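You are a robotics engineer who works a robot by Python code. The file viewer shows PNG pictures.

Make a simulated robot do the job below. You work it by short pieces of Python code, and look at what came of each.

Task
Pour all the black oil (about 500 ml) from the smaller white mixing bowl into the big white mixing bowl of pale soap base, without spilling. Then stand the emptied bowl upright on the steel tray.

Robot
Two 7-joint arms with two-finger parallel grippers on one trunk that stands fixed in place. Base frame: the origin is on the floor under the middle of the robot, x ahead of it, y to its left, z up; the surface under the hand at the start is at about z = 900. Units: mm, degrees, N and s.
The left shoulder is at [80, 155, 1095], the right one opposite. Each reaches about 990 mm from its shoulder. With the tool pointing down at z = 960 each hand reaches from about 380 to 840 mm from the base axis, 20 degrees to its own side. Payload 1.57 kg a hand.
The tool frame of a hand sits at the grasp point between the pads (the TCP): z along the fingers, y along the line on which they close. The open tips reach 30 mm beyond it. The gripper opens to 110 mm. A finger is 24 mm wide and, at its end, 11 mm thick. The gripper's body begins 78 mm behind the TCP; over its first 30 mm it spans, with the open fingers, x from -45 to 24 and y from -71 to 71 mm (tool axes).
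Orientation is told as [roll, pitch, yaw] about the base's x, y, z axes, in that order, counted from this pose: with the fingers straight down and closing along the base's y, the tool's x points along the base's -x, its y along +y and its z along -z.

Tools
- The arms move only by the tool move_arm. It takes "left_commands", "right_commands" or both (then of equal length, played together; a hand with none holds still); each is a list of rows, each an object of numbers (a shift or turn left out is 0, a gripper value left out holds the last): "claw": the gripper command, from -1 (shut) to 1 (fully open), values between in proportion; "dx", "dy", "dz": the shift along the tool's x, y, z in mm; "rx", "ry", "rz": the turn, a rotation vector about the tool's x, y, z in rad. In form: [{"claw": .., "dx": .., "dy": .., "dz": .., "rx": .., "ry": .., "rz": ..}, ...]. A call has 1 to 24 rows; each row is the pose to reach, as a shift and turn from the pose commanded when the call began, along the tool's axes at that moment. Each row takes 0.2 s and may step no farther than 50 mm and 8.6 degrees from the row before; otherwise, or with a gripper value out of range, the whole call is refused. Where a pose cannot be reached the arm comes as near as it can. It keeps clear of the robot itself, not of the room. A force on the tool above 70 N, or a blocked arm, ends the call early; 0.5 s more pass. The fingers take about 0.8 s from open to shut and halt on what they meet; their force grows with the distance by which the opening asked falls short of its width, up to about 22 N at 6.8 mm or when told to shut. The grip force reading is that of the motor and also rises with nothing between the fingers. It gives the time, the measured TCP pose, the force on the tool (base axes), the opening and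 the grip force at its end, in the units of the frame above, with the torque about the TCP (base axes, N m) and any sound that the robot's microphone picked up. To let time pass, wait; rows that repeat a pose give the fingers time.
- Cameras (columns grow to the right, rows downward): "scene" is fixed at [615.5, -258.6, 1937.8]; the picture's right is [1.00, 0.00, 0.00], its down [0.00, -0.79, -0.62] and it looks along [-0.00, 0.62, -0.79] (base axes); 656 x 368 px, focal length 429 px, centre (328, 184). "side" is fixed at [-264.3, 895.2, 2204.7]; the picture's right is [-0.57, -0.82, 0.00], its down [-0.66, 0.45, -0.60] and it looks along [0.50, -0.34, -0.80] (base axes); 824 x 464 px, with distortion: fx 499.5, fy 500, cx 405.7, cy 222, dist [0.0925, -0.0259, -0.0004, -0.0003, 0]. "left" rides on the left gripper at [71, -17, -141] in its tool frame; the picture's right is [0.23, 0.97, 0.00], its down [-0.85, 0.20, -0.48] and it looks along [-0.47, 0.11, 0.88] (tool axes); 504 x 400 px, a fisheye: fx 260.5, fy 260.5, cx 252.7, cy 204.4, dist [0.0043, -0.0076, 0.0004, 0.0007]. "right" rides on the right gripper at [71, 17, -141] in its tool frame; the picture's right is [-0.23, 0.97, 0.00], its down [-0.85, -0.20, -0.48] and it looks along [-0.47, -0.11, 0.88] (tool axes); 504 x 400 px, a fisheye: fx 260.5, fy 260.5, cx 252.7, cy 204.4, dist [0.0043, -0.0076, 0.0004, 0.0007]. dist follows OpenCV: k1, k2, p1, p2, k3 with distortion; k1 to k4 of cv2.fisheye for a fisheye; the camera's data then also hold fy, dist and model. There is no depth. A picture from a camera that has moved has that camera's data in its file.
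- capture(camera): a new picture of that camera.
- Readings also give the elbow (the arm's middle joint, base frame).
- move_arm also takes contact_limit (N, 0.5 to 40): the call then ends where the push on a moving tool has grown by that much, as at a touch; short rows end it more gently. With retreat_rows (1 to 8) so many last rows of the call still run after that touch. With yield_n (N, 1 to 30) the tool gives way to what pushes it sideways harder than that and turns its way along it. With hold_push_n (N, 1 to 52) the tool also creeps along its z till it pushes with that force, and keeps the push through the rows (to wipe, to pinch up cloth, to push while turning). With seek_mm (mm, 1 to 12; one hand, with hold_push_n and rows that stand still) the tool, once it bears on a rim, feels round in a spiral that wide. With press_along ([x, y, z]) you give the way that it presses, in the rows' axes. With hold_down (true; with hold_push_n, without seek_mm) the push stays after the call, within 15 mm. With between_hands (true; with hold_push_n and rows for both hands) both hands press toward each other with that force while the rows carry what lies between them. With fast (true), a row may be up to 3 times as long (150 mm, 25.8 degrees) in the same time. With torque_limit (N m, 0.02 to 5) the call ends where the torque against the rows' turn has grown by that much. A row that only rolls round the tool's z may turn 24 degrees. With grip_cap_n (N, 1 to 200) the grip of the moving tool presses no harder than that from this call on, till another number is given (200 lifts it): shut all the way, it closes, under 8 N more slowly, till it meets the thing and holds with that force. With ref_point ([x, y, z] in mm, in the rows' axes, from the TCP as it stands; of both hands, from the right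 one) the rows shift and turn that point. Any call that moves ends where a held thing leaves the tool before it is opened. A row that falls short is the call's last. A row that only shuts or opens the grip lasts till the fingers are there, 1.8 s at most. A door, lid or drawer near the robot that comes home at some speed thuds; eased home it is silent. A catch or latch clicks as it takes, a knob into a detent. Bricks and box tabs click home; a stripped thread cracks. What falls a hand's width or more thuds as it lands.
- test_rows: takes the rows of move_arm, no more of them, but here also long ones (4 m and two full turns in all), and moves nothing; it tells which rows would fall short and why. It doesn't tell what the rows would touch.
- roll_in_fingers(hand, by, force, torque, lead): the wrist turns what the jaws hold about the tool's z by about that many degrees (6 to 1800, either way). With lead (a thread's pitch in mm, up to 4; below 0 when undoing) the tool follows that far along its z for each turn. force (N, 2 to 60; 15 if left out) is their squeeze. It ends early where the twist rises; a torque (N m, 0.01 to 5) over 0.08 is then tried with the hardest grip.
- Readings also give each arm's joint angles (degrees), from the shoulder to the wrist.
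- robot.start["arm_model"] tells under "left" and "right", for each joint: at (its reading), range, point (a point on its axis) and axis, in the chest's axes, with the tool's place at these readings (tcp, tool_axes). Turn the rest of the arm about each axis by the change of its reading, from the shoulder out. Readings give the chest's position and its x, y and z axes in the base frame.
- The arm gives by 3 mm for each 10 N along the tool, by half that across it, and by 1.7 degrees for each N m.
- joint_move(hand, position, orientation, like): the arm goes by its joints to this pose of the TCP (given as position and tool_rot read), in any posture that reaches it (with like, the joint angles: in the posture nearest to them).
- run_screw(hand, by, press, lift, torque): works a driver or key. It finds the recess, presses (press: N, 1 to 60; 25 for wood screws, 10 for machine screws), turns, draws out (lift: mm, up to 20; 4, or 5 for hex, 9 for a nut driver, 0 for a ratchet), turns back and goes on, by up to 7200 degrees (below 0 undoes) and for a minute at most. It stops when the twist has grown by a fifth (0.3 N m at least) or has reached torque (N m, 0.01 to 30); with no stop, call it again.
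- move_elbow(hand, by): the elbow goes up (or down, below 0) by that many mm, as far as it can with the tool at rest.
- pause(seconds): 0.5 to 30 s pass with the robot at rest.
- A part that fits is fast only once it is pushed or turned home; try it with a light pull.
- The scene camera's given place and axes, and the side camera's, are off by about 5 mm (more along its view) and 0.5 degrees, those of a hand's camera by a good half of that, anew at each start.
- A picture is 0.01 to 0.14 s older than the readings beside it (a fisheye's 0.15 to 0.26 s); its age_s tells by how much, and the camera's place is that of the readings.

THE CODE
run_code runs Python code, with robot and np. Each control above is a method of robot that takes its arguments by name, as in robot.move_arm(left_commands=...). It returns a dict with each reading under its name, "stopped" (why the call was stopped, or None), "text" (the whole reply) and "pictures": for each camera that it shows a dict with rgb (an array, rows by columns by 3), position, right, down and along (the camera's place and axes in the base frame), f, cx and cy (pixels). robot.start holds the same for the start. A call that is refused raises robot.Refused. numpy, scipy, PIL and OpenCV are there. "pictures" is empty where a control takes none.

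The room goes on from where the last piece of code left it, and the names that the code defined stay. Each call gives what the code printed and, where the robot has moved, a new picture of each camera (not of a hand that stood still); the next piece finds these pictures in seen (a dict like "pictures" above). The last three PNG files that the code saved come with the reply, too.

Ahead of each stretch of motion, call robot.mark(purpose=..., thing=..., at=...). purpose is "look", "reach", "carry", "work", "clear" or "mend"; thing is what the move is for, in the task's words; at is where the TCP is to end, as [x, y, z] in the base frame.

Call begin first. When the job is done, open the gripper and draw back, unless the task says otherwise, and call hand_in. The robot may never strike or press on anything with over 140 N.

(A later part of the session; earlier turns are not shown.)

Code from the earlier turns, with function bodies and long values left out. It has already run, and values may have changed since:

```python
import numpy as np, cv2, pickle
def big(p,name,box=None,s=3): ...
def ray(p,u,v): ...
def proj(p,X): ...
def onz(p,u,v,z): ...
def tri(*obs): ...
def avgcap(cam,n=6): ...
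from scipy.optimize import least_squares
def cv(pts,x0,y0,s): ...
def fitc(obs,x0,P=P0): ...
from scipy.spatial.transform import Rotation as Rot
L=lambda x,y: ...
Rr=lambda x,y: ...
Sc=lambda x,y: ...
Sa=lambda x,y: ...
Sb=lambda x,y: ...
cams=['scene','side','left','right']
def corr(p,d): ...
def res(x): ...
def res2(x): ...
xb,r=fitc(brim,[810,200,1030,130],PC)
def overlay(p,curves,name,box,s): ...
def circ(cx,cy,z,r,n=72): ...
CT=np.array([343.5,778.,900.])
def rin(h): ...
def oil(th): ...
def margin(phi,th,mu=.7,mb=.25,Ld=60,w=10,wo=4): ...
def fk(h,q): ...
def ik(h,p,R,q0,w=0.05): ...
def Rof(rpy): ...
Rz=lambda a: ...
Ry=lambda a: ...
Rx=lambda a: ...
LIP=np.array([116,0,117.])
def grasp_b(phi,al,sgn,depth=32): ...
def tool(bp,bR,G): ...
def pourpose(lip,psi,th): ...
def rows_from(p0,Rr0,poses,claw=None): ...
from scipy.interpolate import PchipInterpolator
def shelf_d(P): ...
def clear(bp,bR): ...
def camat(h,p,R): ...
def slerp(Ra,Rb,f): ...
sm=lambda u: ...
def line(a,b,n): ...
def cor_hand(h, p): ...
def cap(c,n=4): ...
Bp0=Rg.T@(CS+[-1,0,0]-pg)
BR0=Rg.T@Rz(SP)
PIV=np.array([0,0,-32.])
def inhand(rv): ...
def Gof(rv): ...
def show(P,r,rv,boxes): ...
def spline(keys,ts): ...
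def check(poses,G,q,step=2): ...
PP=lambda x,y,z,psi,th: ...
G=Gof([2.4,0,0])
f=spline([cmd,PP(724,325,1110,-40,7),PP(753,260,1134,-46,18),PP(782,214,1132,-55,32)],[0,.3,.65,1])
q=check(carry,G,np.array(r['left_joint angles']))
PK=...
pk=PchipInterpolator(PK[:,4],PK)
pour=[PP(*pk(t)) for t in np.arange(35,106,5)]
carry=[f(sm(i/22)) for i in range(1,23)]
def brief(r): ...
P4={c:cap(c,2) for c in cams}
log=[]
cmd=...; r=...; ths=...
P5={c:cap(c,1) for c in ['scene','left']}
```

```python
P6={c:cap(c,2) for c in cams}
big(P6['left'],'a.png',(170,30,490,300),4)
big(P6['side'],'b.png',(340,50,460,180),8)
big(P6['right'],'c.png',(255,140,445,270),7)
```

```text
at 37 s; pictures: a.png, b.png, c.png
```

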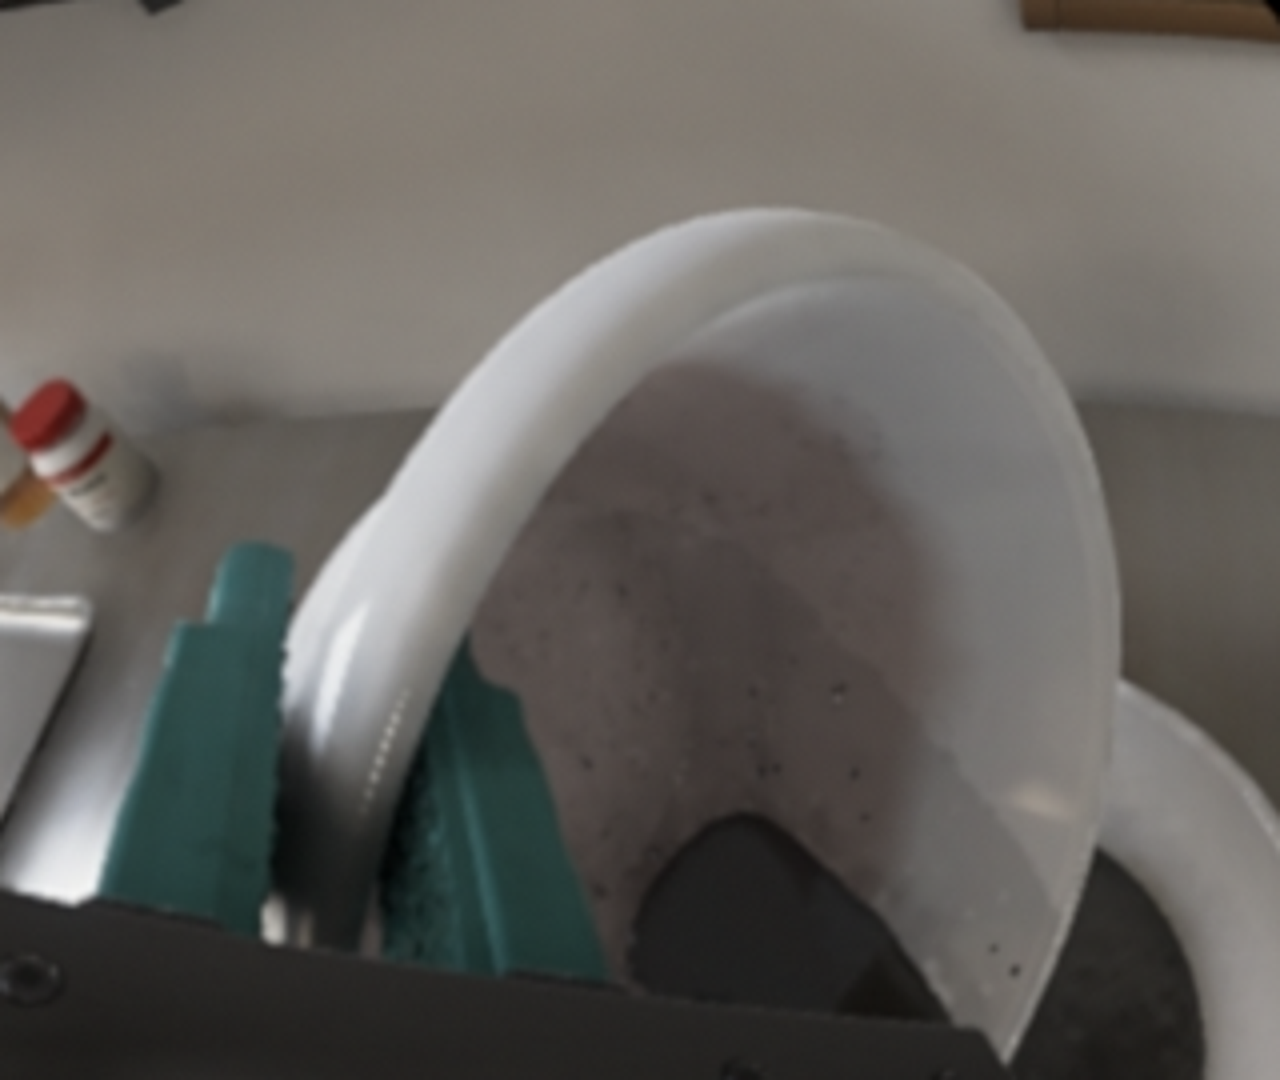

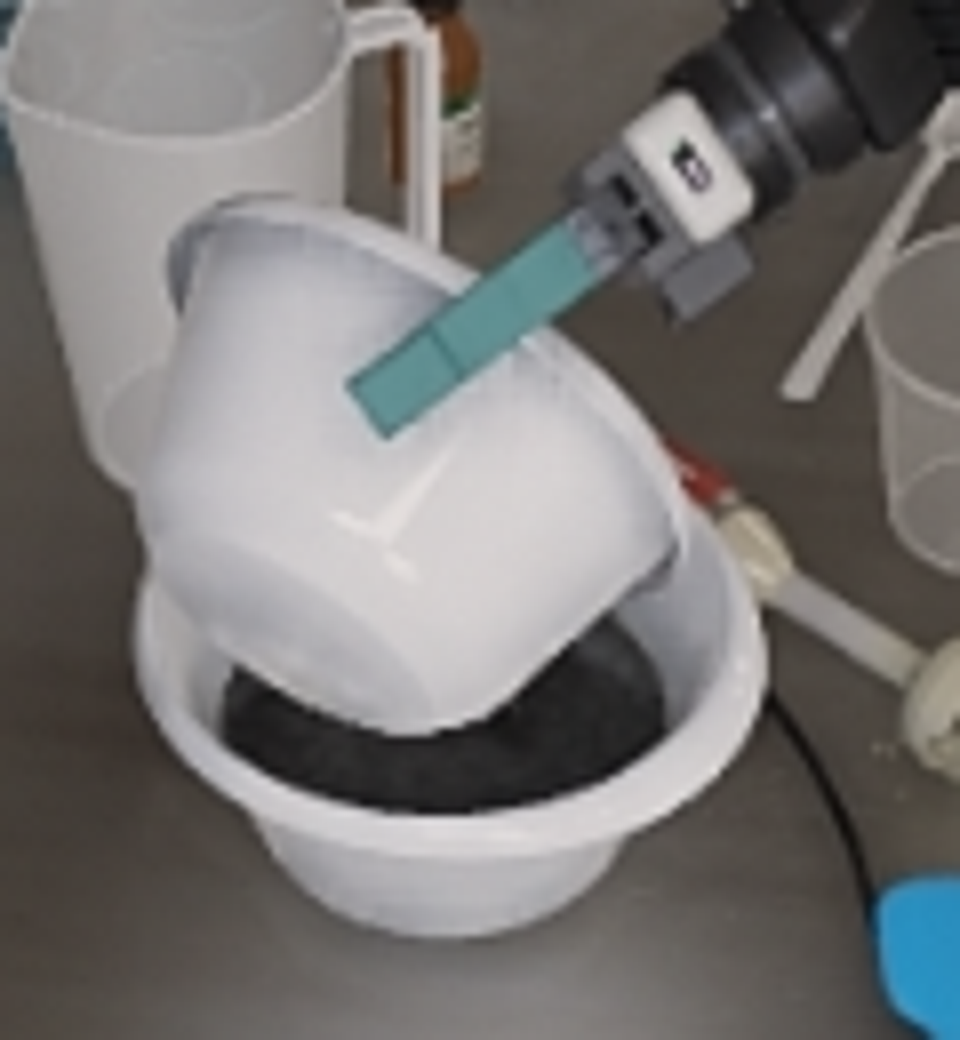

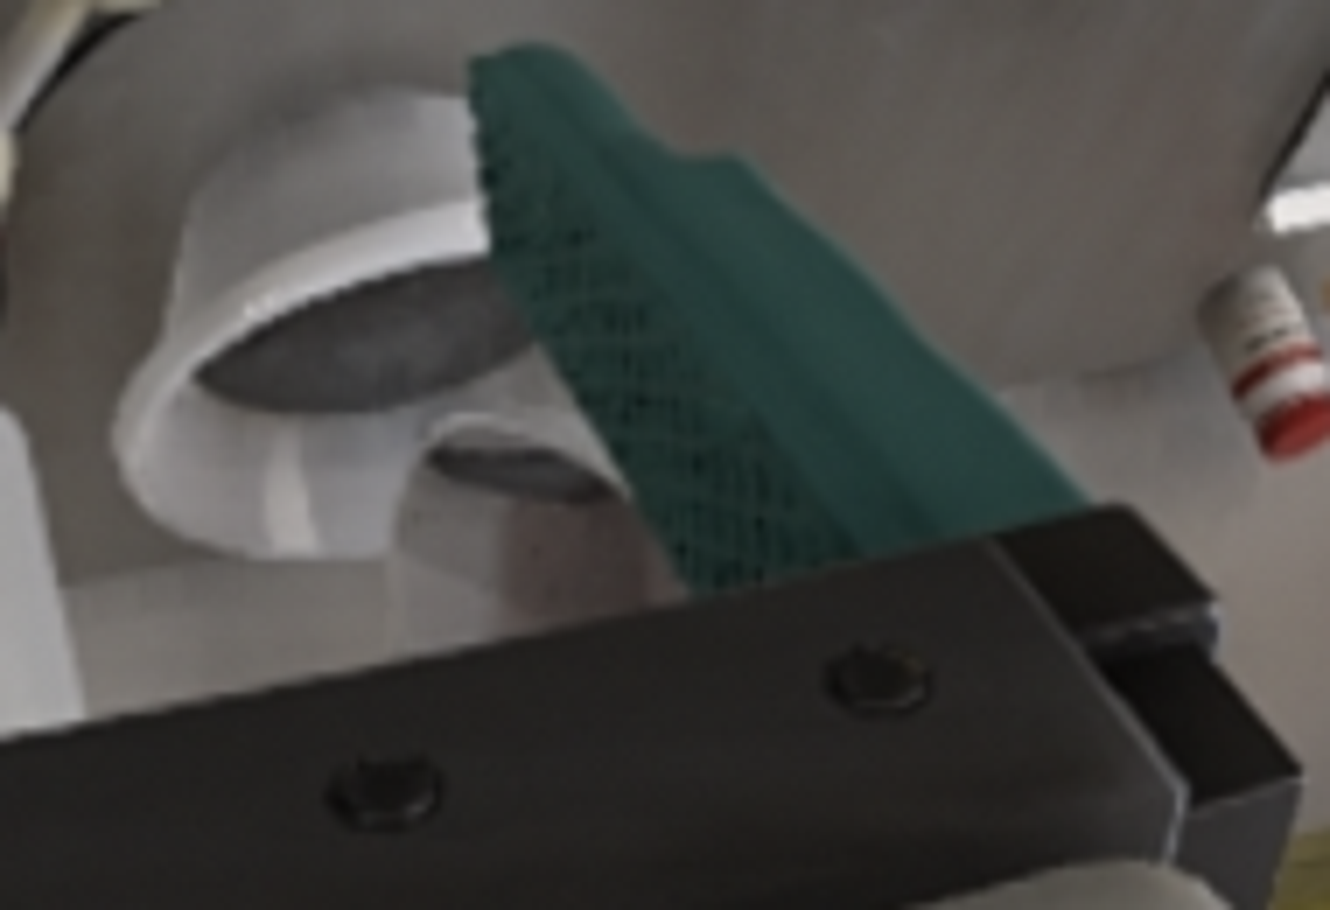

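```python
from scipy.spatial import ConvexHull
aa=np.linspace(-np.pi,np.pi,120,endpoint=False)
spb=6*np.exp(-(aa/0.35)**2); hw=5*np.clip(-np.cos(aa)*1.5,0,1)
ring=lambda r,h:np.stack([r*np.cos(aa),r*np.sin(aa),h+0*aa],1)
RIM=np.concatenate([ring(109+spb,118.5),ring(112.5+spb+hw*.5,116),ring(115.5+spb*.6+hw,106)])
BODY=np.concatenate([ring(r_,h) for r_,h in[(60,0),(68,2.5),(74,8),(78,16),(84,35),(105,100)]])
def sdist(cam,X,pts):
    uv=proj(cam,X); H=ConvexHull(uv).equations; pts=np.array(pts)
    return (pts@H[:,:2].T+H[:,2]).max(1)
def inhand6(x):
    Q=Rot.from_rotvec(np.radians(x[:3])).as_matrix(); return PIV+Q@(Bp0-PIV)+x[3:],Q@BR0
def fitpose(r,obs,x0):
    pm=np.array(r['left_position']);Rm=Rof(r['left_tool_rot'])
    def f(x):
        p,R=inhand6(x); bp=pm+Rm@p;bR=Rm@R
        return np.concatenate([sdist(c,M@bR.T+bp,pts)*w for c,M,pts,w in obs]+[x[3:]/3])
    s=least_squares(f,x0,loss='soft_l1',diff_step=None); print(s.x,np.round(s.fun,1))
    p,R=inhand6(s.x); bp=pm+Rm@p;bR=Rm@R; a=bR[:,2]; W=ring(109+spb,118)@bR.T+bp; i=W[:,2].argmin()
    print('base',bp,'lip',bp+bR@LIP,'lowest',W[i],np.degrees(aa[i]),'tilt',np.degrees(np.arccos(a[2])),'toward',np.degrees(np.arctan2(a[1],a[0])),'down in bowl',np.degrees(np.arctan2(-bR[2,1],-bR[2,0])),'clear',clear(bp,bR))
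    return s.x,bp,bR
obs=[(P6['left'],RIM,cv([(400,470),(470,375),(560,290),(660,232),(770,208),(880,225),(980,280),(1060,385),(1105,500),(1121,630),(1110,780),(1085,900),(1040,1000)],170,30,4),.4),
(P6['scene'],RIM,cv([(560,275),(620,268),(690,290),(740,345),(770,440),(755,520),(710,600),(650,670),(580,715)],300,130,5),1),
(P6['scene'],BODY,cv([(430,262),(480,255),(530,263)],300,130,5),1),
(P6['side'],RIM,cv([(170,250),(200,208),(260,195),(350,215),(440,255),(580,350),(650,430),(690,510),(675,580)],340,50,8),1),
(P6['side'],BODY,cv([(180,320),(150,440),(140,510),(160,590),(240,665),(330,718),(420,737),(490,715),(560,655),(610,608)],340,50,8),1)]
x6,bp,bR=fitpose(r,obs,np.array([-5,-15,0,0,0,0.]))
pm=np.array(r['left_position']);Rm=Rof(r['left_tool_rot'])
com=Rm.T@(bp+bR@[0,0,55]-pm)-PIV; gt=Rm.T@[0,0,-1]; print('com',com,'g',gt,'M',np.cross(com,gt*2.5)/1000)
cs=[(RIM[::2]@bR.T+bp,(255,0,0)),(BODY[:240:2]@bR.T+bp,(0,0,255)),(circ(*xb),(0,255,0))]
overlay(P6['scene'],cs,'a.png',(300,150,490,340),5)
overlay(P6['right'],cs,'b.png',(255,140,445,270),7)
```

```text
[ -3.74 -21.02   0.81   0.36   0.5   -1.52] [ 0.1  0.3  0.2 -0.1 -0.6 -0.6 -0.6 -0.8 -0.4 -0.6 -0.6 -0.1 -0.6 -0.6  0.1 -0.5 -1.2  0.8  1.1  0.7  1.4  0.3 -0.1  1.   1.7 -0.6  0.7  0.5  0.2  0.2  0.4
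  0.1  0.1 -0.3  0.3  0.5 -0.2  0.2  0.1 -0.  -0.7  0.2  0.1 -0.4  0.1  0.2 -0.5]
base [ 739.01  304.76 1129.5 ] lip [ 775.08  157.83 1064.26] lowest [ 786.68  161.61 1064.16] 5.999999999999983 tilt 69.53865503386177 toward -66.71291452435912 down in bowl 12.423744901186588 clear 30.069745355912744
com [-36.04  81.94  85.33] g [-0.65  0.63  0.42] M [-0.05 -0.1   0.08]
at 37 s; pictures: a.png, b.png
```

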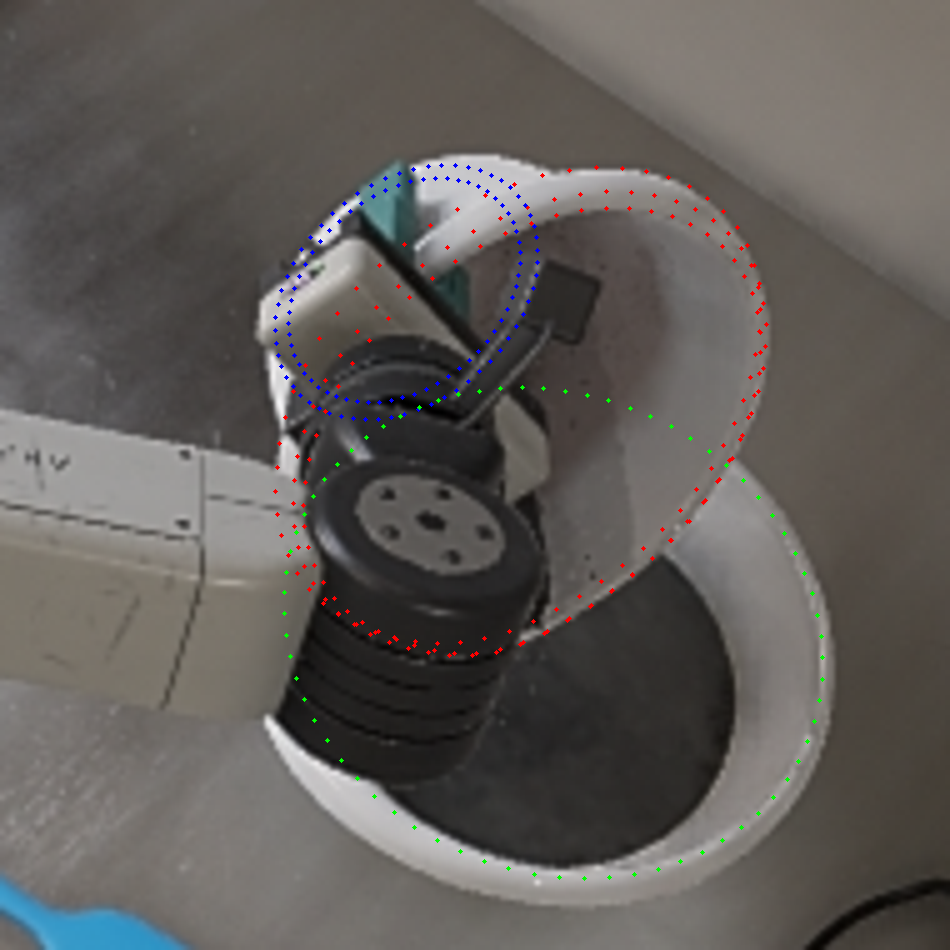

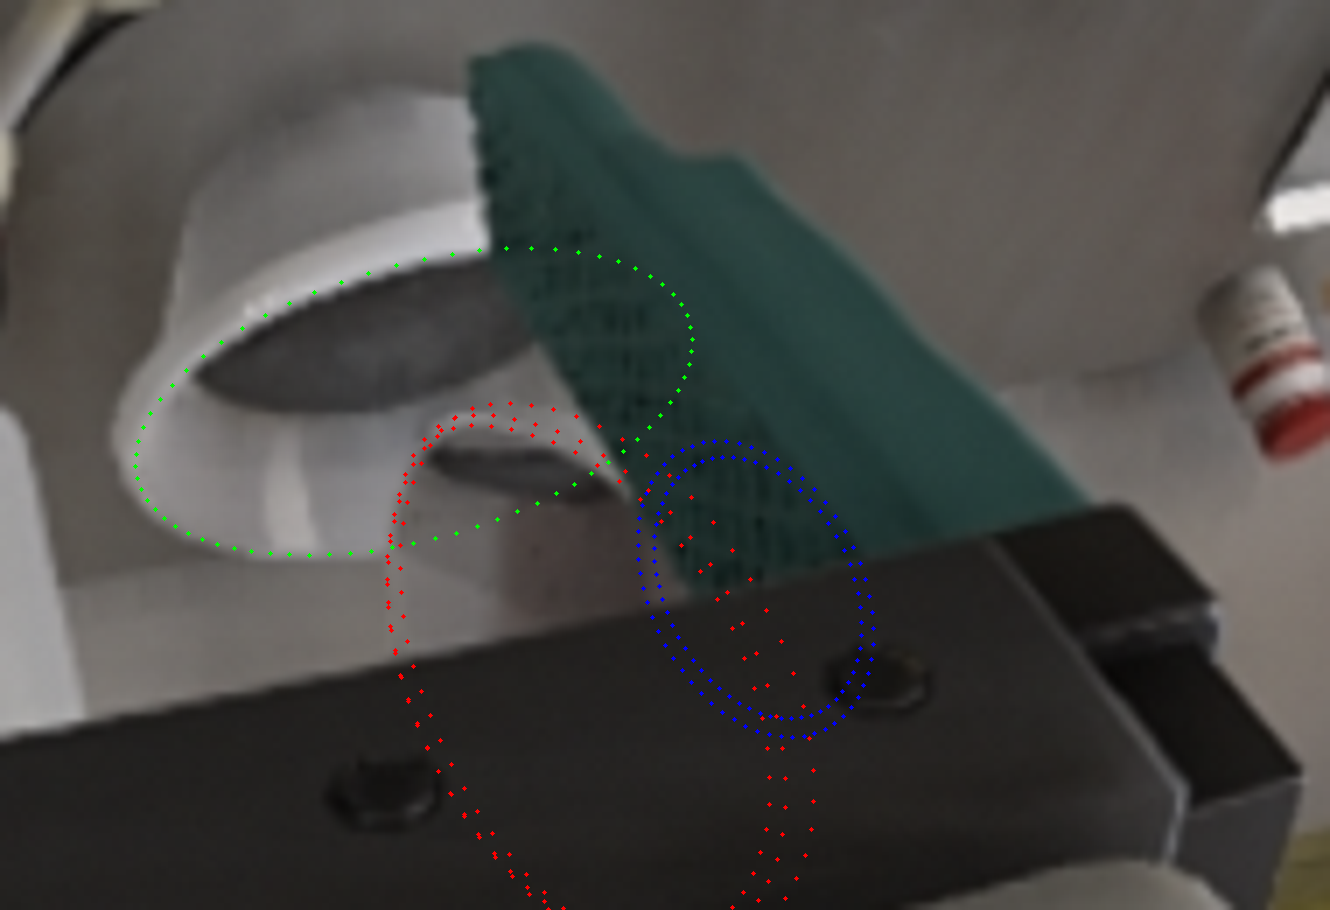

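```python
def G6(x):
    p,R=inhand6(x); return -R.T@p,R.T
G=G6(x6)
def PD(x,y,z,psi,th,de):
    bR=Rz(psi)@Ry(th)@Rz(-de); low=Rz(de*.6)@[114,0,117.]
    return tool(np.array([x,y,z])-bR@low,bR,G)
q0=np.array(r['left_joint angles'])
for th in(85,100):
  for de in(12,20,28):
    for psi in(-70,-80,-90):
        p,R=PD(792,205,1062,psi,th,de); q,e=ik('left',p,R,q0); P=fk('left',q)[2]
        print(th,de,psi,p.round(0),q.round(0),round(e,1),P[5].round(0),'M',np.round(np.cross(com,R.T@[0,0,-2.5])),'turn',round(np.degrees(Rot.from_matrix(R@cmd[1].T).magnitude())))
```

```text
85 12 -70 [ 749.  244. 1265.] [ -29.   49.  -30.   58.  -66.   85. -131.] 0.0 [ 713.    9. 1314.] M [-124. -111.   55.] turn 16
85 12 -80 [ 757.  251. 1265.] [ -31.   43.  -29.   70.  -72.   74. -127.] 0.0 [ 680.   25. 1314.] M [-124. -111.   55.] turn 20
85 12 -90 [ 765.  257. 1265.] [ -31.   37.  -28.   79.  -79.   64. -124.] 0.0 [ 651.   48. 1314.] M [-124. -111.   55.] turn 28
85 20 -70 [ 767.  251. 1269.] [ -25.   53.  -27.   47.  -63.   87. -145.] 0.1 [ 736.   19. 1333.] M [-123.  -82.   27.] turn 18
85 20 -80 [ 776.  255. 1269.] [ -27.   46.  -27.   60.  -67.   76. -141.] 0.0 [ 705.   31. 1333.] M [-123.  -82.   27.] turn 23
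85 20 -90 [ 785.  257. 1269.] [ -28.   40.  -26.   70.  -73.   65. -139.] 0.0 [ 676.   49. 1333.] M [-123.  -82.   27.] turn 30
85 28 -70 [ 786.  258. 1270.] [ -19.   60.  -25.   28.  -59.   93. -162.] 0.2 [ 761.   30. 1348.] M [-119.  -52.   -1.] turn 22
85 28 -80 [ 796.  258. 1270.] [ -23.   50.  -24.   48.  -62.   79. -156.] 0.1 [ 731.   38. 1348.] M [-119.  -52.   -1.] turn 27
85 28 -90 [ 805.  257. 1270.] [ -24.   44.  -23.   60.  -67.   67. -154.] 0.0 [ 703.   51. 1348.] M [-119.  -52.   -1.] turn 34
100 12 -70 [ 768.  193. 1272.] [ -32.   59.  -34.   50.  -72.   90. -138.] 0.0 [ 734.  -47. 1264.] M [-189. -113.   28.] turn 31
100 12 -80 [ 766.  198. 1272.] [ -36.   51.  -33.   67.  -79.   80. -129.] 0.0 [ 691.  -33. 1264.] M [-189. -113.   28.] turn 33
100 12 -90 [ 765.  202. 1272.] [ -37.   43.  -31.   80.  -88.   72. -121.] 0.0 [ 651.  -12. 1264.] M [-189. -113.   28.] turn 38
100 20 -70 [ 786.  199. 1275.] [ -27.   64.  -32.   34.  -68.   93. -154.] 0.1 [ 758.  -42. 1283.] M [-188.  -84.    1.] turn 32
100 20 -80 [ 785.  200. 1275.] [ -32.   53.  -31.   57.  -74.   81. -143.] 0.0 [ 716.  -32. 1283.] M [-188.  -84.    1.] turn 34
100 20 -90 [ 785.  202. 1275.] [ -35.   46.  -31.   71.  -82.   71. -135.] 0.0 [ 676.  -15. 1283.] M [-188.  -84.    1.] turn 39
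100 28 -70 [ 805.  206. 1276.] [ -21.   72.  -31.   12.  -65.   97. -172.] 10.7 [ 772.  -33. 1295.] M [-184.  -54.  -26.] turn 34
100 28 -80 [ 805.  204. 1276.] [ -28.   58.  -30.   43.  -69.   84. -158.] 0.1 [ 743.  -30. 1299.] M [-184.  -54.  -26.] turn 37
100 28 -90 [ 805.  201. 1276.] [ -32.   49.  -29.   61.  -76.   73. -150.] 0.0 [ 703.  -18. 1299.] M [-184.  -54.  -26.] turn 42
at 37 s; pictures: none, as the robot has not moved
```

```python
k0=np.array([786.7,161.6,1064.2,-66.7,69.5,12.4]); k1=np.array([796,203,1060,-78,100,20.])
p0_,R0_=PD(*k0); dp=cmd[0]-p0_; dR=Rot.from_matrix(cmd[1]@R0_.T).as_rotvec(); print(dp,np.degrees(dR))
poses=[]
for i in range(1,21):
    u=sm(i/20); k=k0+(k1-k0)*u; k[5]=k0[5]+(k1[5]-k0[5])*(1-(1-u)**2)
    p,R=PD(*k); poses.append((p+dp*(1-u),Rot.from_rotvec(dR*(1-u)).as_matrix()@R))
t=robot.test_rows(left_commands=rows_from(*cmd,poses))['text']; print(t)
if t.startswith('every'):
    robot.mark(purpose='work',thing='black oil from the smaller white mixing bowl',at=[float(v) for v in poses[-1][0]])
    r=robot.move_arm(left_commands=rows_from(*cmd,poses)); cmd=poses[-1]; brief(r)
    P7={c:cap(c,1) for c in ['right','left','scene']}
    big(P7['left'],'a.png',(170,30,504,330),3)
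    big(P7['scene'],'b.png',(300,130,490,340),4)
    big(P7['right'],'c.png',(255,140,445,270),6)
```

```text
[ 1.14  3.74 -1.53] [-0.15  0.31 -0.19]
every row is in reach
None
time: 46.0
left_position: [790.1, 198.2, 1275.5]
left_tool_rot: [-88.2, 24.2, 166.2]
left_force: [0.6, 0.0, -1.0]
left_moment: [-0.07, 0.04, 0.02]
left_gripper_width: 16.2
left_grasp_force: 21.8
left_joint angles: [-31.3, 55.4, -30.8, 52.1, -73.2, 84.0, -144.9]
left_elbow: [381.6, 25.4, 1314.6]
left joints allow a turn about the tool's z of: [20.0, -330.0]
at 48 s; pictures: scene, left, side, a.png, b.png, c.png
```

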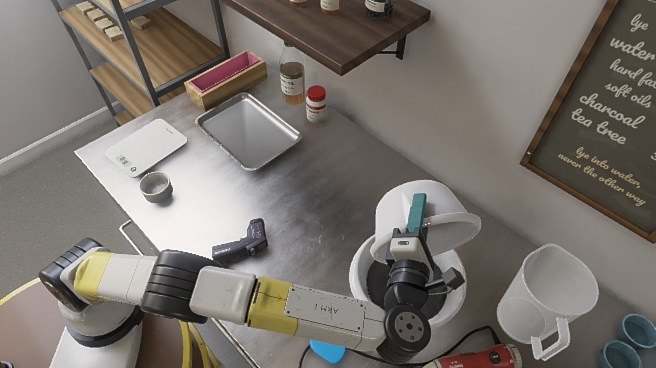

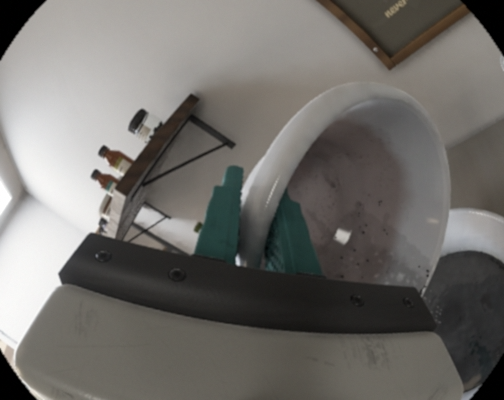

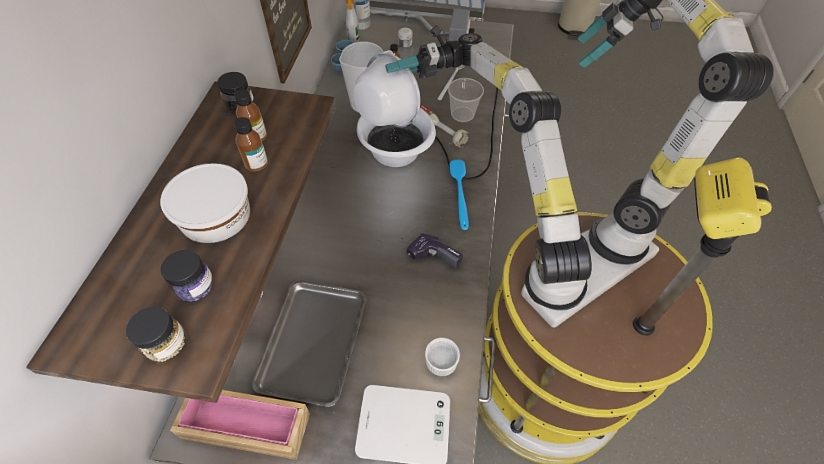

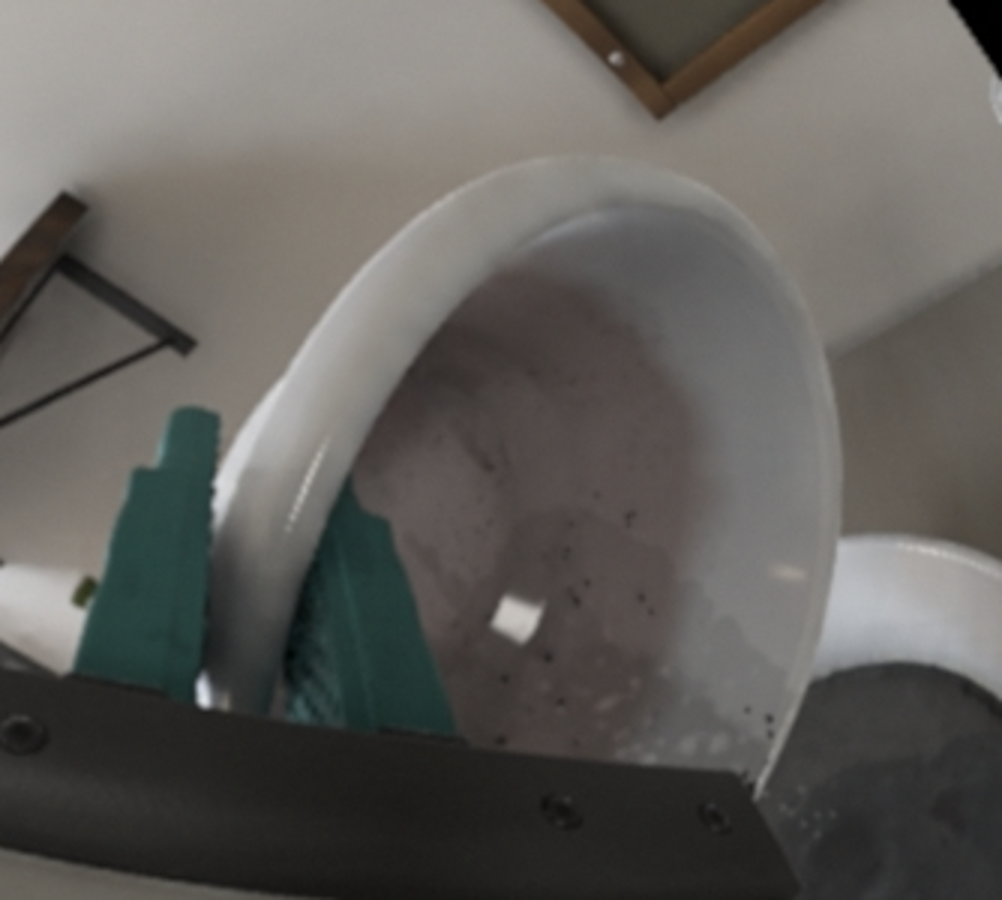

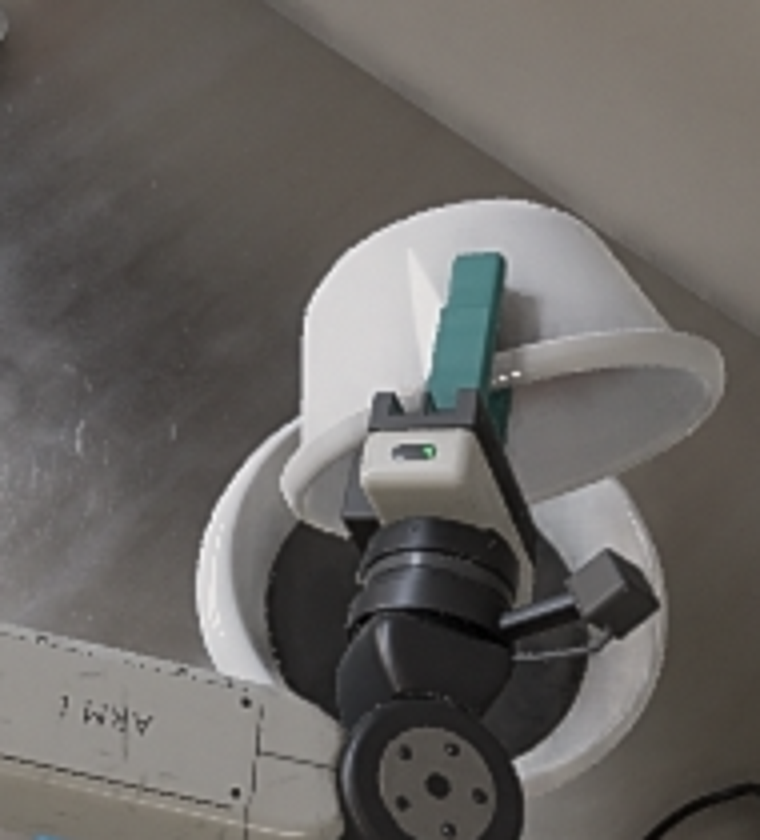

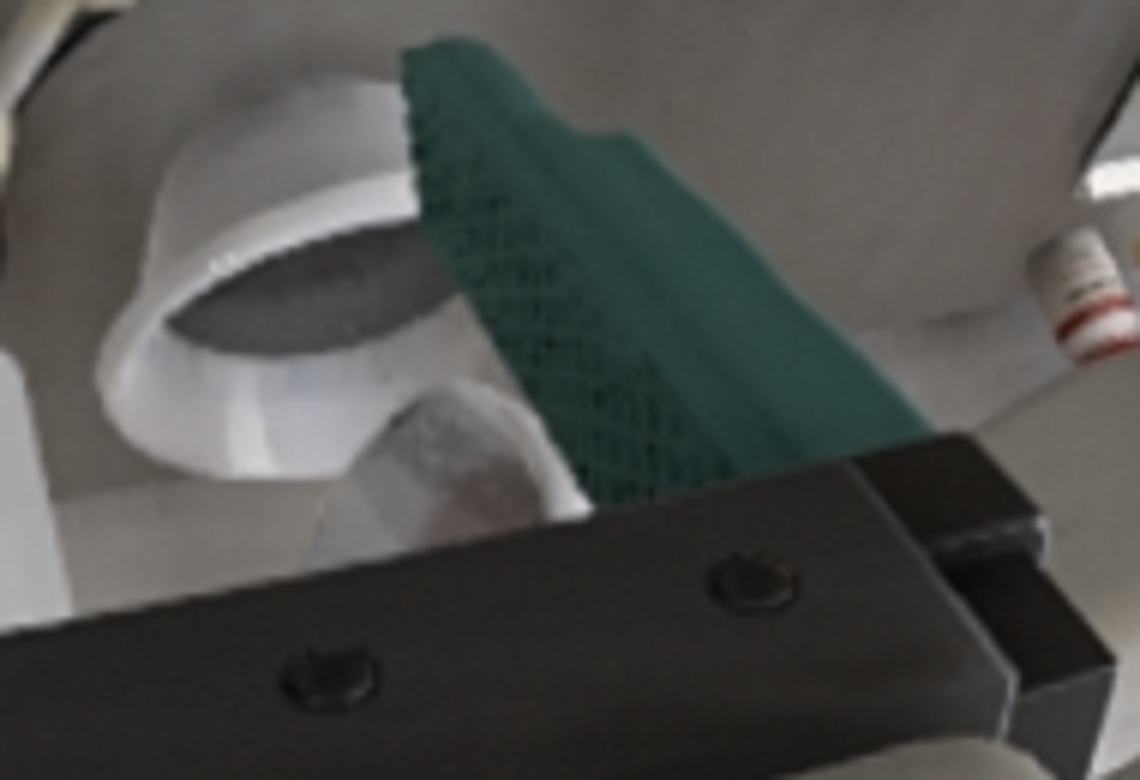

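```python
r=robot.pause(seconds=8); brief(r)
P7={c:cap(c,1) for c in ['right','left','side']}
big(P7['left'],'a.png',(170,30,504,330),3)
big(P7['side'],'b.png',(340,40,460,180),6)
big(P7['right'],'c.png',(255,140,445,270),6)
```

```text
None
time: 60.2
left_position: [790.2, 198.1, 1275.3]
left_tool_rot: [-88.2, 24.2, 166.2]
left_force: [0.4, -0.3, -1.9]
left_mean force: [0.14, 0.06, -2.1]
left_moment: [-0.11, 0.04, 0.01]
left_gripper_width: 16.2
left_grasp_force: 22.1
left_joint angles: [-31.3, 55.4, -30.8, 52.1, -73.2, 84.0, -145.0]
left_elbow: [381.9, 28.8, 1313.1]
at 60 s; pictures: scene, side, a.png, b.png, c.png
```

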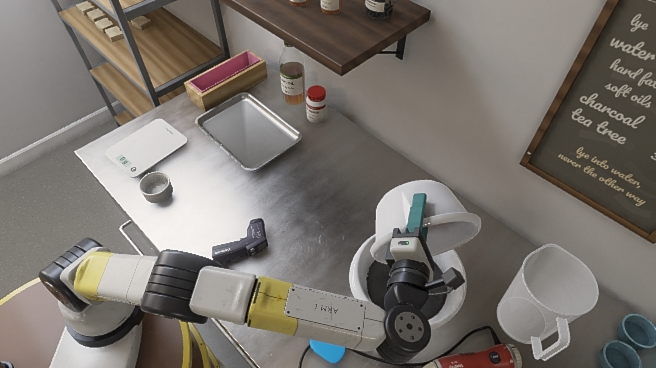

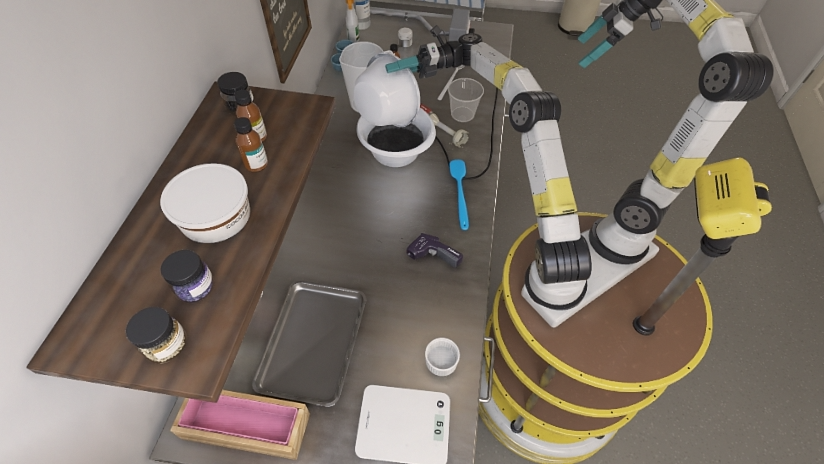

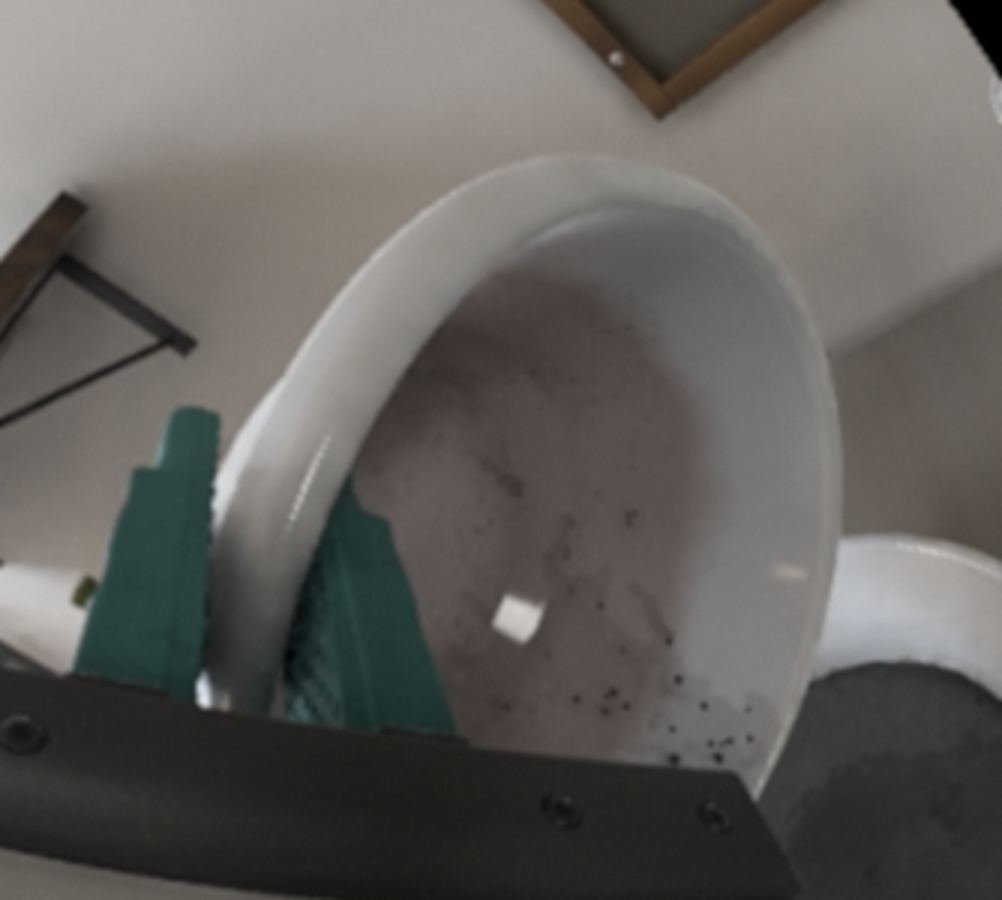

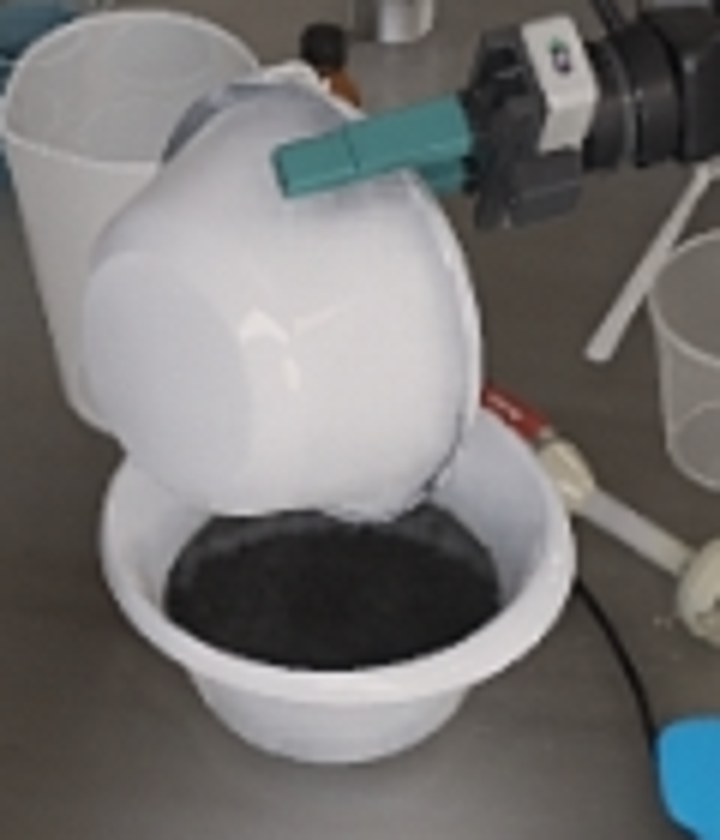

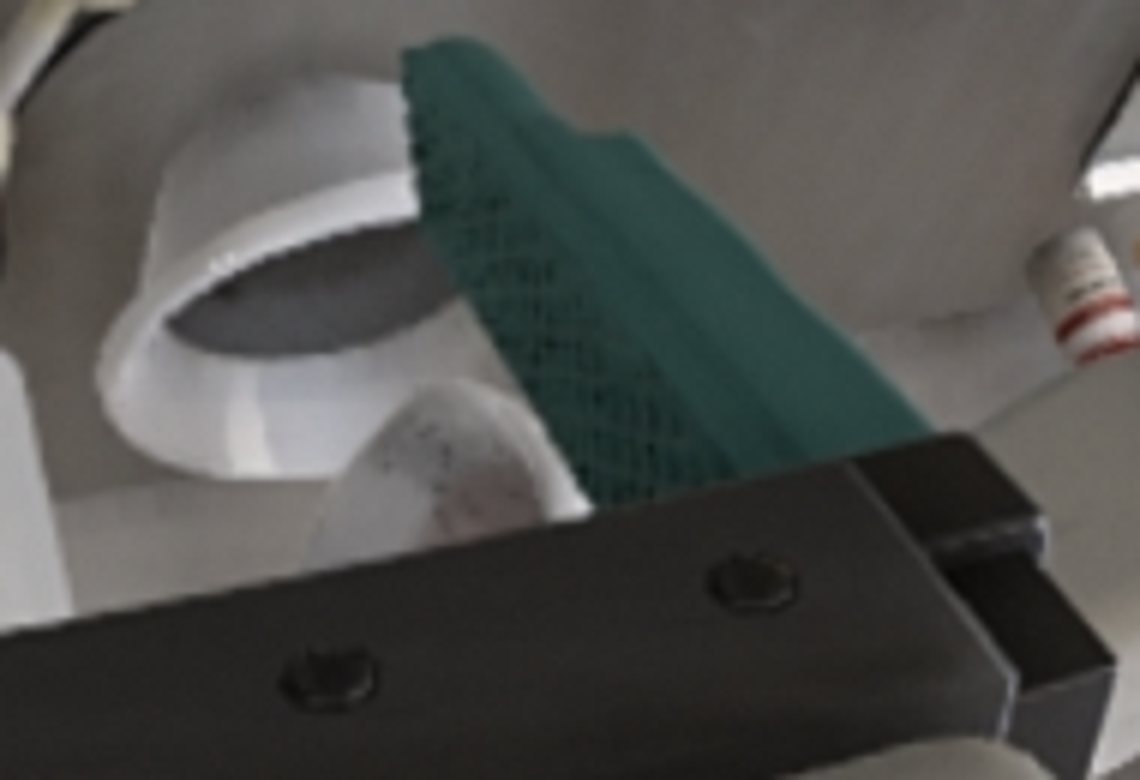

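```python
PS=cap('scene',2)
cn=[(245,91.5),(303.3,135.8),(251.3,173),(193.5,120.5)]
X=np.array([onz(PS,u,v,920) for u,v in cn]); print(X,X.mean(0))
overlay(PS,[(X,(255,0,0)),(circ(*CT[:2],902,70),(0,255,0))],'a.png',(170,60,340,190),6)
q0=np.array(r['left_joint angles'])
PU=lambda x,y,z,psi:tool(np.array([x,y,z]),Rz(psi),G)
for psi in(-50,-37,-20,0,20):
    p,R=PU(CT[0],CT[1],902,psi); q,e=ik('left',p,R,np.array([55,25,-16,95,20,40,-120.])); P=fk('left',q)[2]
    print(psi,p.round(0),q.round(0),round(e,1),P[3].round(0),P[5].round(0),shelf_d(np.linspace(P[3],P[5],15)).round(0))
keys=[cmd,PD(790,208,1070,-68,75,14),PD(778,218,1100,-56,50,8),PD(735,275,1125,-42,22,4),PU(560,450,1005,-32),PU(435,640,980,-20),PU(CT[0],CT[1],932,-12)]
f=spline(keys,[0,.13,.26,.43,.62,.82,1])
N=44
def prof(u,a=.18):
    v=1/(1-a); return v*u*u/(2*a) if u<a else (1-v*(1-u)**2/(2*a) if u>1-a else v*(u-a/2))
back=[f(prof(i/N)) for i in range(1,N+1)]
check(back,G,q0)
print([int(np.cross(com,R.T@[0,0,-2.1])[1]) for p,R in back[::3]])
print(robot.test_rows(left_commands=rows_from(*cmd,back[1::2]))['text'])
```

```text
[[310.8  970.88 920.  ]
 [532.56 745.53 920.  ]
 [377.38 584.18 920.  ]
 [152.37 817.74 920.  ]] [343.28 779.58 920.  ]
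-50 [247. 807. 985.] [ 108.   36.   39.   86.   -7.   34. -172.] 0.2 [  25.  449. 1352.] [ 154.  735. 1198.] 232.0
-37 [243. 784. 985.] [  93.   27.   17.   95.   12.   25. -172.] 0.1 [  82.  415. 1391.] [ 168.  694. 1198.] 245.0
-20 [246. 755. 985.] [  72.   21.   -5.  104.   13.   17. -152.] 0.1 [ 133.  379. 1414.] [ 201.  646. 1198.] 253.0
0 [260. 723. 985.] [  39.   23.  -36.  109.    4.   16. -117.] 0.1 [ 206.  339. 1420.] [ 254.  605. 1198.] 247.0
20 [284. 698. 985.] [ 16.  32. -58. 107.   8.  24. -92.] 0.1 [ 288.  299. 1397.] [ 319.  585. 1198.] 225.0
1 lip [ 773.  198. 1063.] tilt 99 [ 787.  203. 1273.] [ -31.   55.  -30.   52.  -72.   84. -145.] 0.0 shelf 319 bowl 60 low 1056
3 lip [ 773.  198. 1062.] tilt 95 [ 780.  217. 1271.] [ -30.   54.  -30.   53.  -70.   84. -143.] 0.0 shelf 304 bowl 60 low 1055
5 lip [ 773.  200. 1063.] tilt 88 [ 767.  241. 1269.] [ -28.   51.  -29.   54.  -67.   84. -139.] 0.0 shelf 279 bowl 57 low 1055
7 lip [ 774.  201. 1068.] tilt 79 [ 746.  270. 1264.] [ -26.   46.  -28.   58.  -62.   83. -134.] 0.0 shelf 248 bowl 46 low 1059
9 lip [ 775.  203. 1078.] tilt 68 [ 717.  297. 1257.] [ -24.   41.  -27.   62.  -56.   82. -126.] 0.0 shelf 220 bowl 38 low 1067
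11 lip [ 773.  206. 1090.] tilt 57 [ 684.  317. 1245.] [ -23.   35.  -27.   69.  -51.   80. -118.] 0.0 shelf 201 bowl 33 low 1061
13 lip [ 768.  216. 1103.] tilt 47 [ 648.  333. 1229.] [ -23.   29.  -27.   77.  -46.   77. -108.] 0.0 shelf 195 bowl 29 low 1054
15 lip [ 758.  232. 1114.] tilt 37 [ 613.  349. 1210.] [ -22.   22.  -28.   85.  -43.   72. -100.] 0.0 shelf 165 bowl 30 low 1046
17 lip [ 744.  253. 1121.] tilt 28 [ 579.  364. 1188.] [-21.  16. -29.  94. -41.  65. -92.] 0.0 shelf 156 bowl 36 low 1038
19 lip [ 729.  277. 1125.] tilt 20 [ 548.  378. 1162.] [-20.  11. -31. 103. -40.  58. -85.] 0.0 shelf 171 bowl 45 low 1030
21 lip [ 711.  305. 1127.] tilt 12 [ 521.  394. 1136.] [-18.   6. -33. 111. -40.  49. -79.] 0.0 shelf 195 bowl 60 low 1021
23 lip [ 689.  338. 1126.] tilt 5 [ 494.  414. 1111.] [-16.   3. -35. 118. -41.  40. -75.] 0.0 shelf 218 bowl 84 low 1013
25 lip [ 663.  381. 1123.] tilt 1 [ 465.  442. 1091.] [-13.   0. -39. 123. -41.  33. -74.] 0.0 shelf 237 bowl 121 low 1006
27 lip [ 633.  433. 1118.] tilt 2 [ 432.  482. 1079.] [ -9.  -1. -43. 124. -39.  28. -78.] 0.0 shelf 245 bowl 164 low 996
29 lip [ 601.  493. 1112.] tilt 2 [ 398.  529. 1073.] [ -4.   0. -47. 123. -32.  25. -88.] 0.0 shelf 244 bowl 219 low 990
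31 lip [ 568.  555. 1105.] tilt 1 [ 363.  580. 1068.] [   3.    3.  -49.  121.  -21.   22. -102.] 0.0 shelf 240 bowl 279 low 985
33 lip [ 537.  613. 1094.] tilt 0 [ 330.  627. 1061.] [  15.    7.  -46.  117.   -8.   21. -117.] 0.0 shelf 236 bowl 337 low 978
35 lip [ 509.  664. 1081.] tilt 0 [ 302.  669. 1049.] [  28.   11.  -41.  113.    3.   20. -129.] 0.0 shelf 232 bowl 390 low 965
37 lip [ 486.  705. 1068.] tilt 0 [ 278.  702. 1035.] [  38.   15.  -35.  110.   11.   20. -137.] 0.0 shelf 231 bowl 432 low 951
39 lip [ 470.  732. 1057.] tilt 0 [ 263.  724. 1024.] [  44.   17.  -32.  108.   15.   20. -142.] 0.0 shelf 232 bowl 461 low 941
41 lip [ 460.  748. 1051.] tilt 0 [ 253.  737. 1018.] [  48.   19.  -30.  106.   18.   20. -144.] 0.0 shelf 233 bowl 478 low 934
43 lip [ 457.  754. 1049.] tilt 0 [ 250.  742. 1015.] [  49.   19.  -29.  105.   18.   20. -145.] 0.0 shelf 233 bowl 484 low 932
[-70, -75, -81, -83, -77, -61, -39, -16, 2, 12, 11, 8, 7, 8, 8]
every row is in reach
at 60 s; pictures: scene, side, a.png
```

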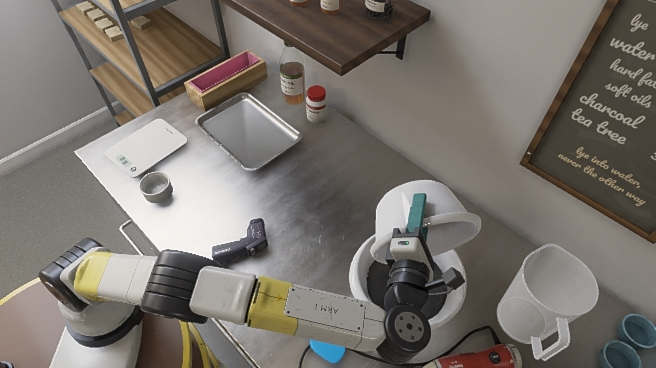

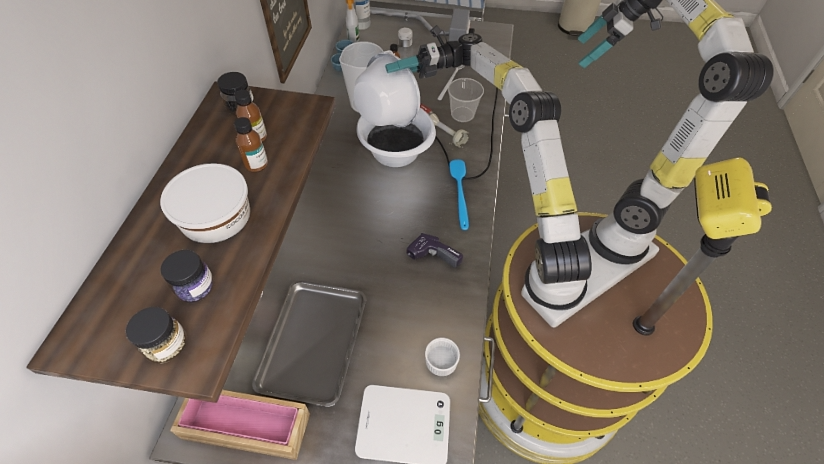

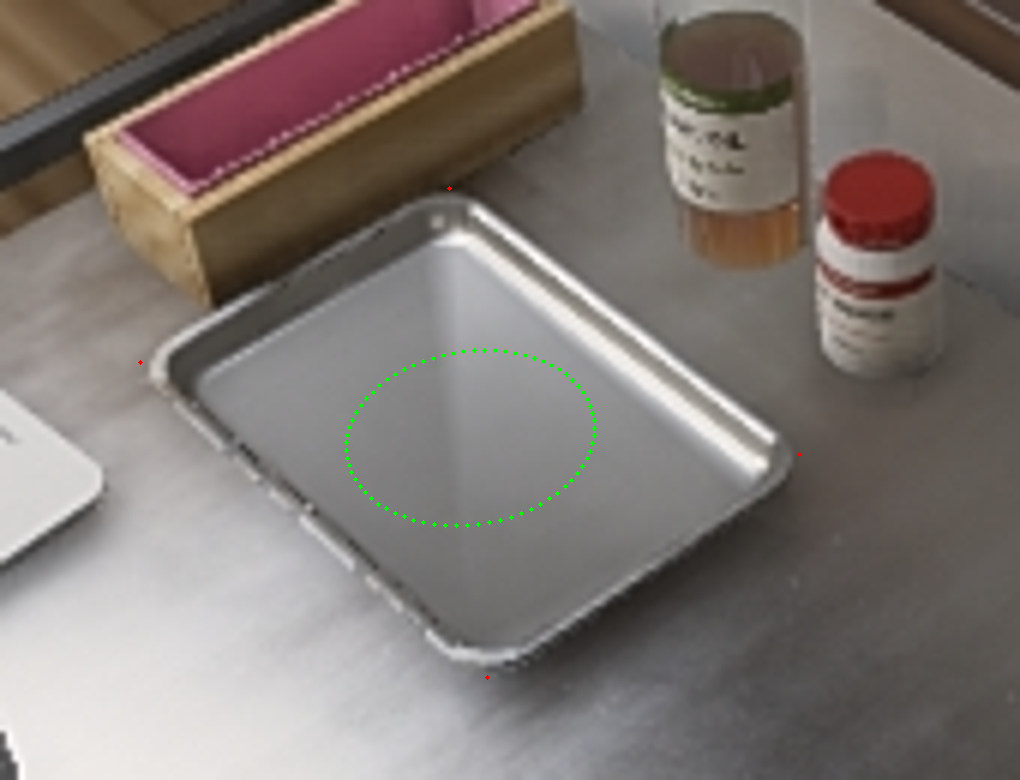

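```python
keys[-1]=PU(CT[0],CT[1]+1,934,-12); keys[4]=PU(555,455,1008,-32)
f=spline(keys,[0,.13,.26,.43,.62,.82,1])
A=[f(.28*sm(i/14)) for i in range(1,15)]; B=[f(.28+.72*prof(i/24,.28)) for i in range(1,25)]
robot.mark(purpose='work',thing='smaller white mixing bowl',at=[float(v) for v in A[-1][0]])
r=robot.move_arm(left_commands=rows_from(*cmd,A)); cmd=A[-1]; brief(r)
if not r['stopped'] and 12<r['left_gripper_width']<22:
    robot.mark(purpose='carry',thing='emptied bowl to the steel tray',at=[float(v) for v in PU(CT[0],CT[1]+1,902,-12)[0]])
    r=robot.move_arm(left_commands=rows_from(*cmd,B)); cmd=B[-1]; brief(r)
P8={c:cap(c,2) for c in ['scene','left','side']}
big(P8['left'],'a.png',(170,30,490,300),4)
big(P8['scene'],'b.png',(180,60,320,180),8)
big(P8['side'],'c.png',(235,270,385,420),7)
```

```text
None
time: 63.5
left_position: [646.9, 333.6, 1230.0]
left_tool_rot: [-24.7, 43.3, -127.7]
left_force: [0.4, 0.3, -2.0]
left_moment: [0.06, 0.18, 0.02]
left_gripper_width: 16.2
left_grasp_force: 22.1
left_joint angles: [-22.6, 27.7, -26.6, 77.5, -46.9, 77.2, -107.8]
left_elbow: [281.1, 144.6, 1433.6]
left joints allow a turn about the tool's z of: [70.0, -340.0]
None
time: 69.6
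left_position: [249.3, 740.3, 1017.8]
left_tool_rot: [22.6, 18.8, -52.4]
left_force: [-0.1, 0.9, -1.2]
left_moment: [-0.07, 0.15, -0.01]
left_gripper_width: 16.2
left_grasp_force: 21.5
left_joint angles: [47.5, 18.8, -31.0, 105.9, 19.7, 20.5, -146.8]
left_elbow: [172.5, 338.9, 1429.6]
left joints allow a turn about the tool's z of: [100.0, -360.0]
at 70 s; pictures: scene, left, side, a.png, b.png, c.png
```

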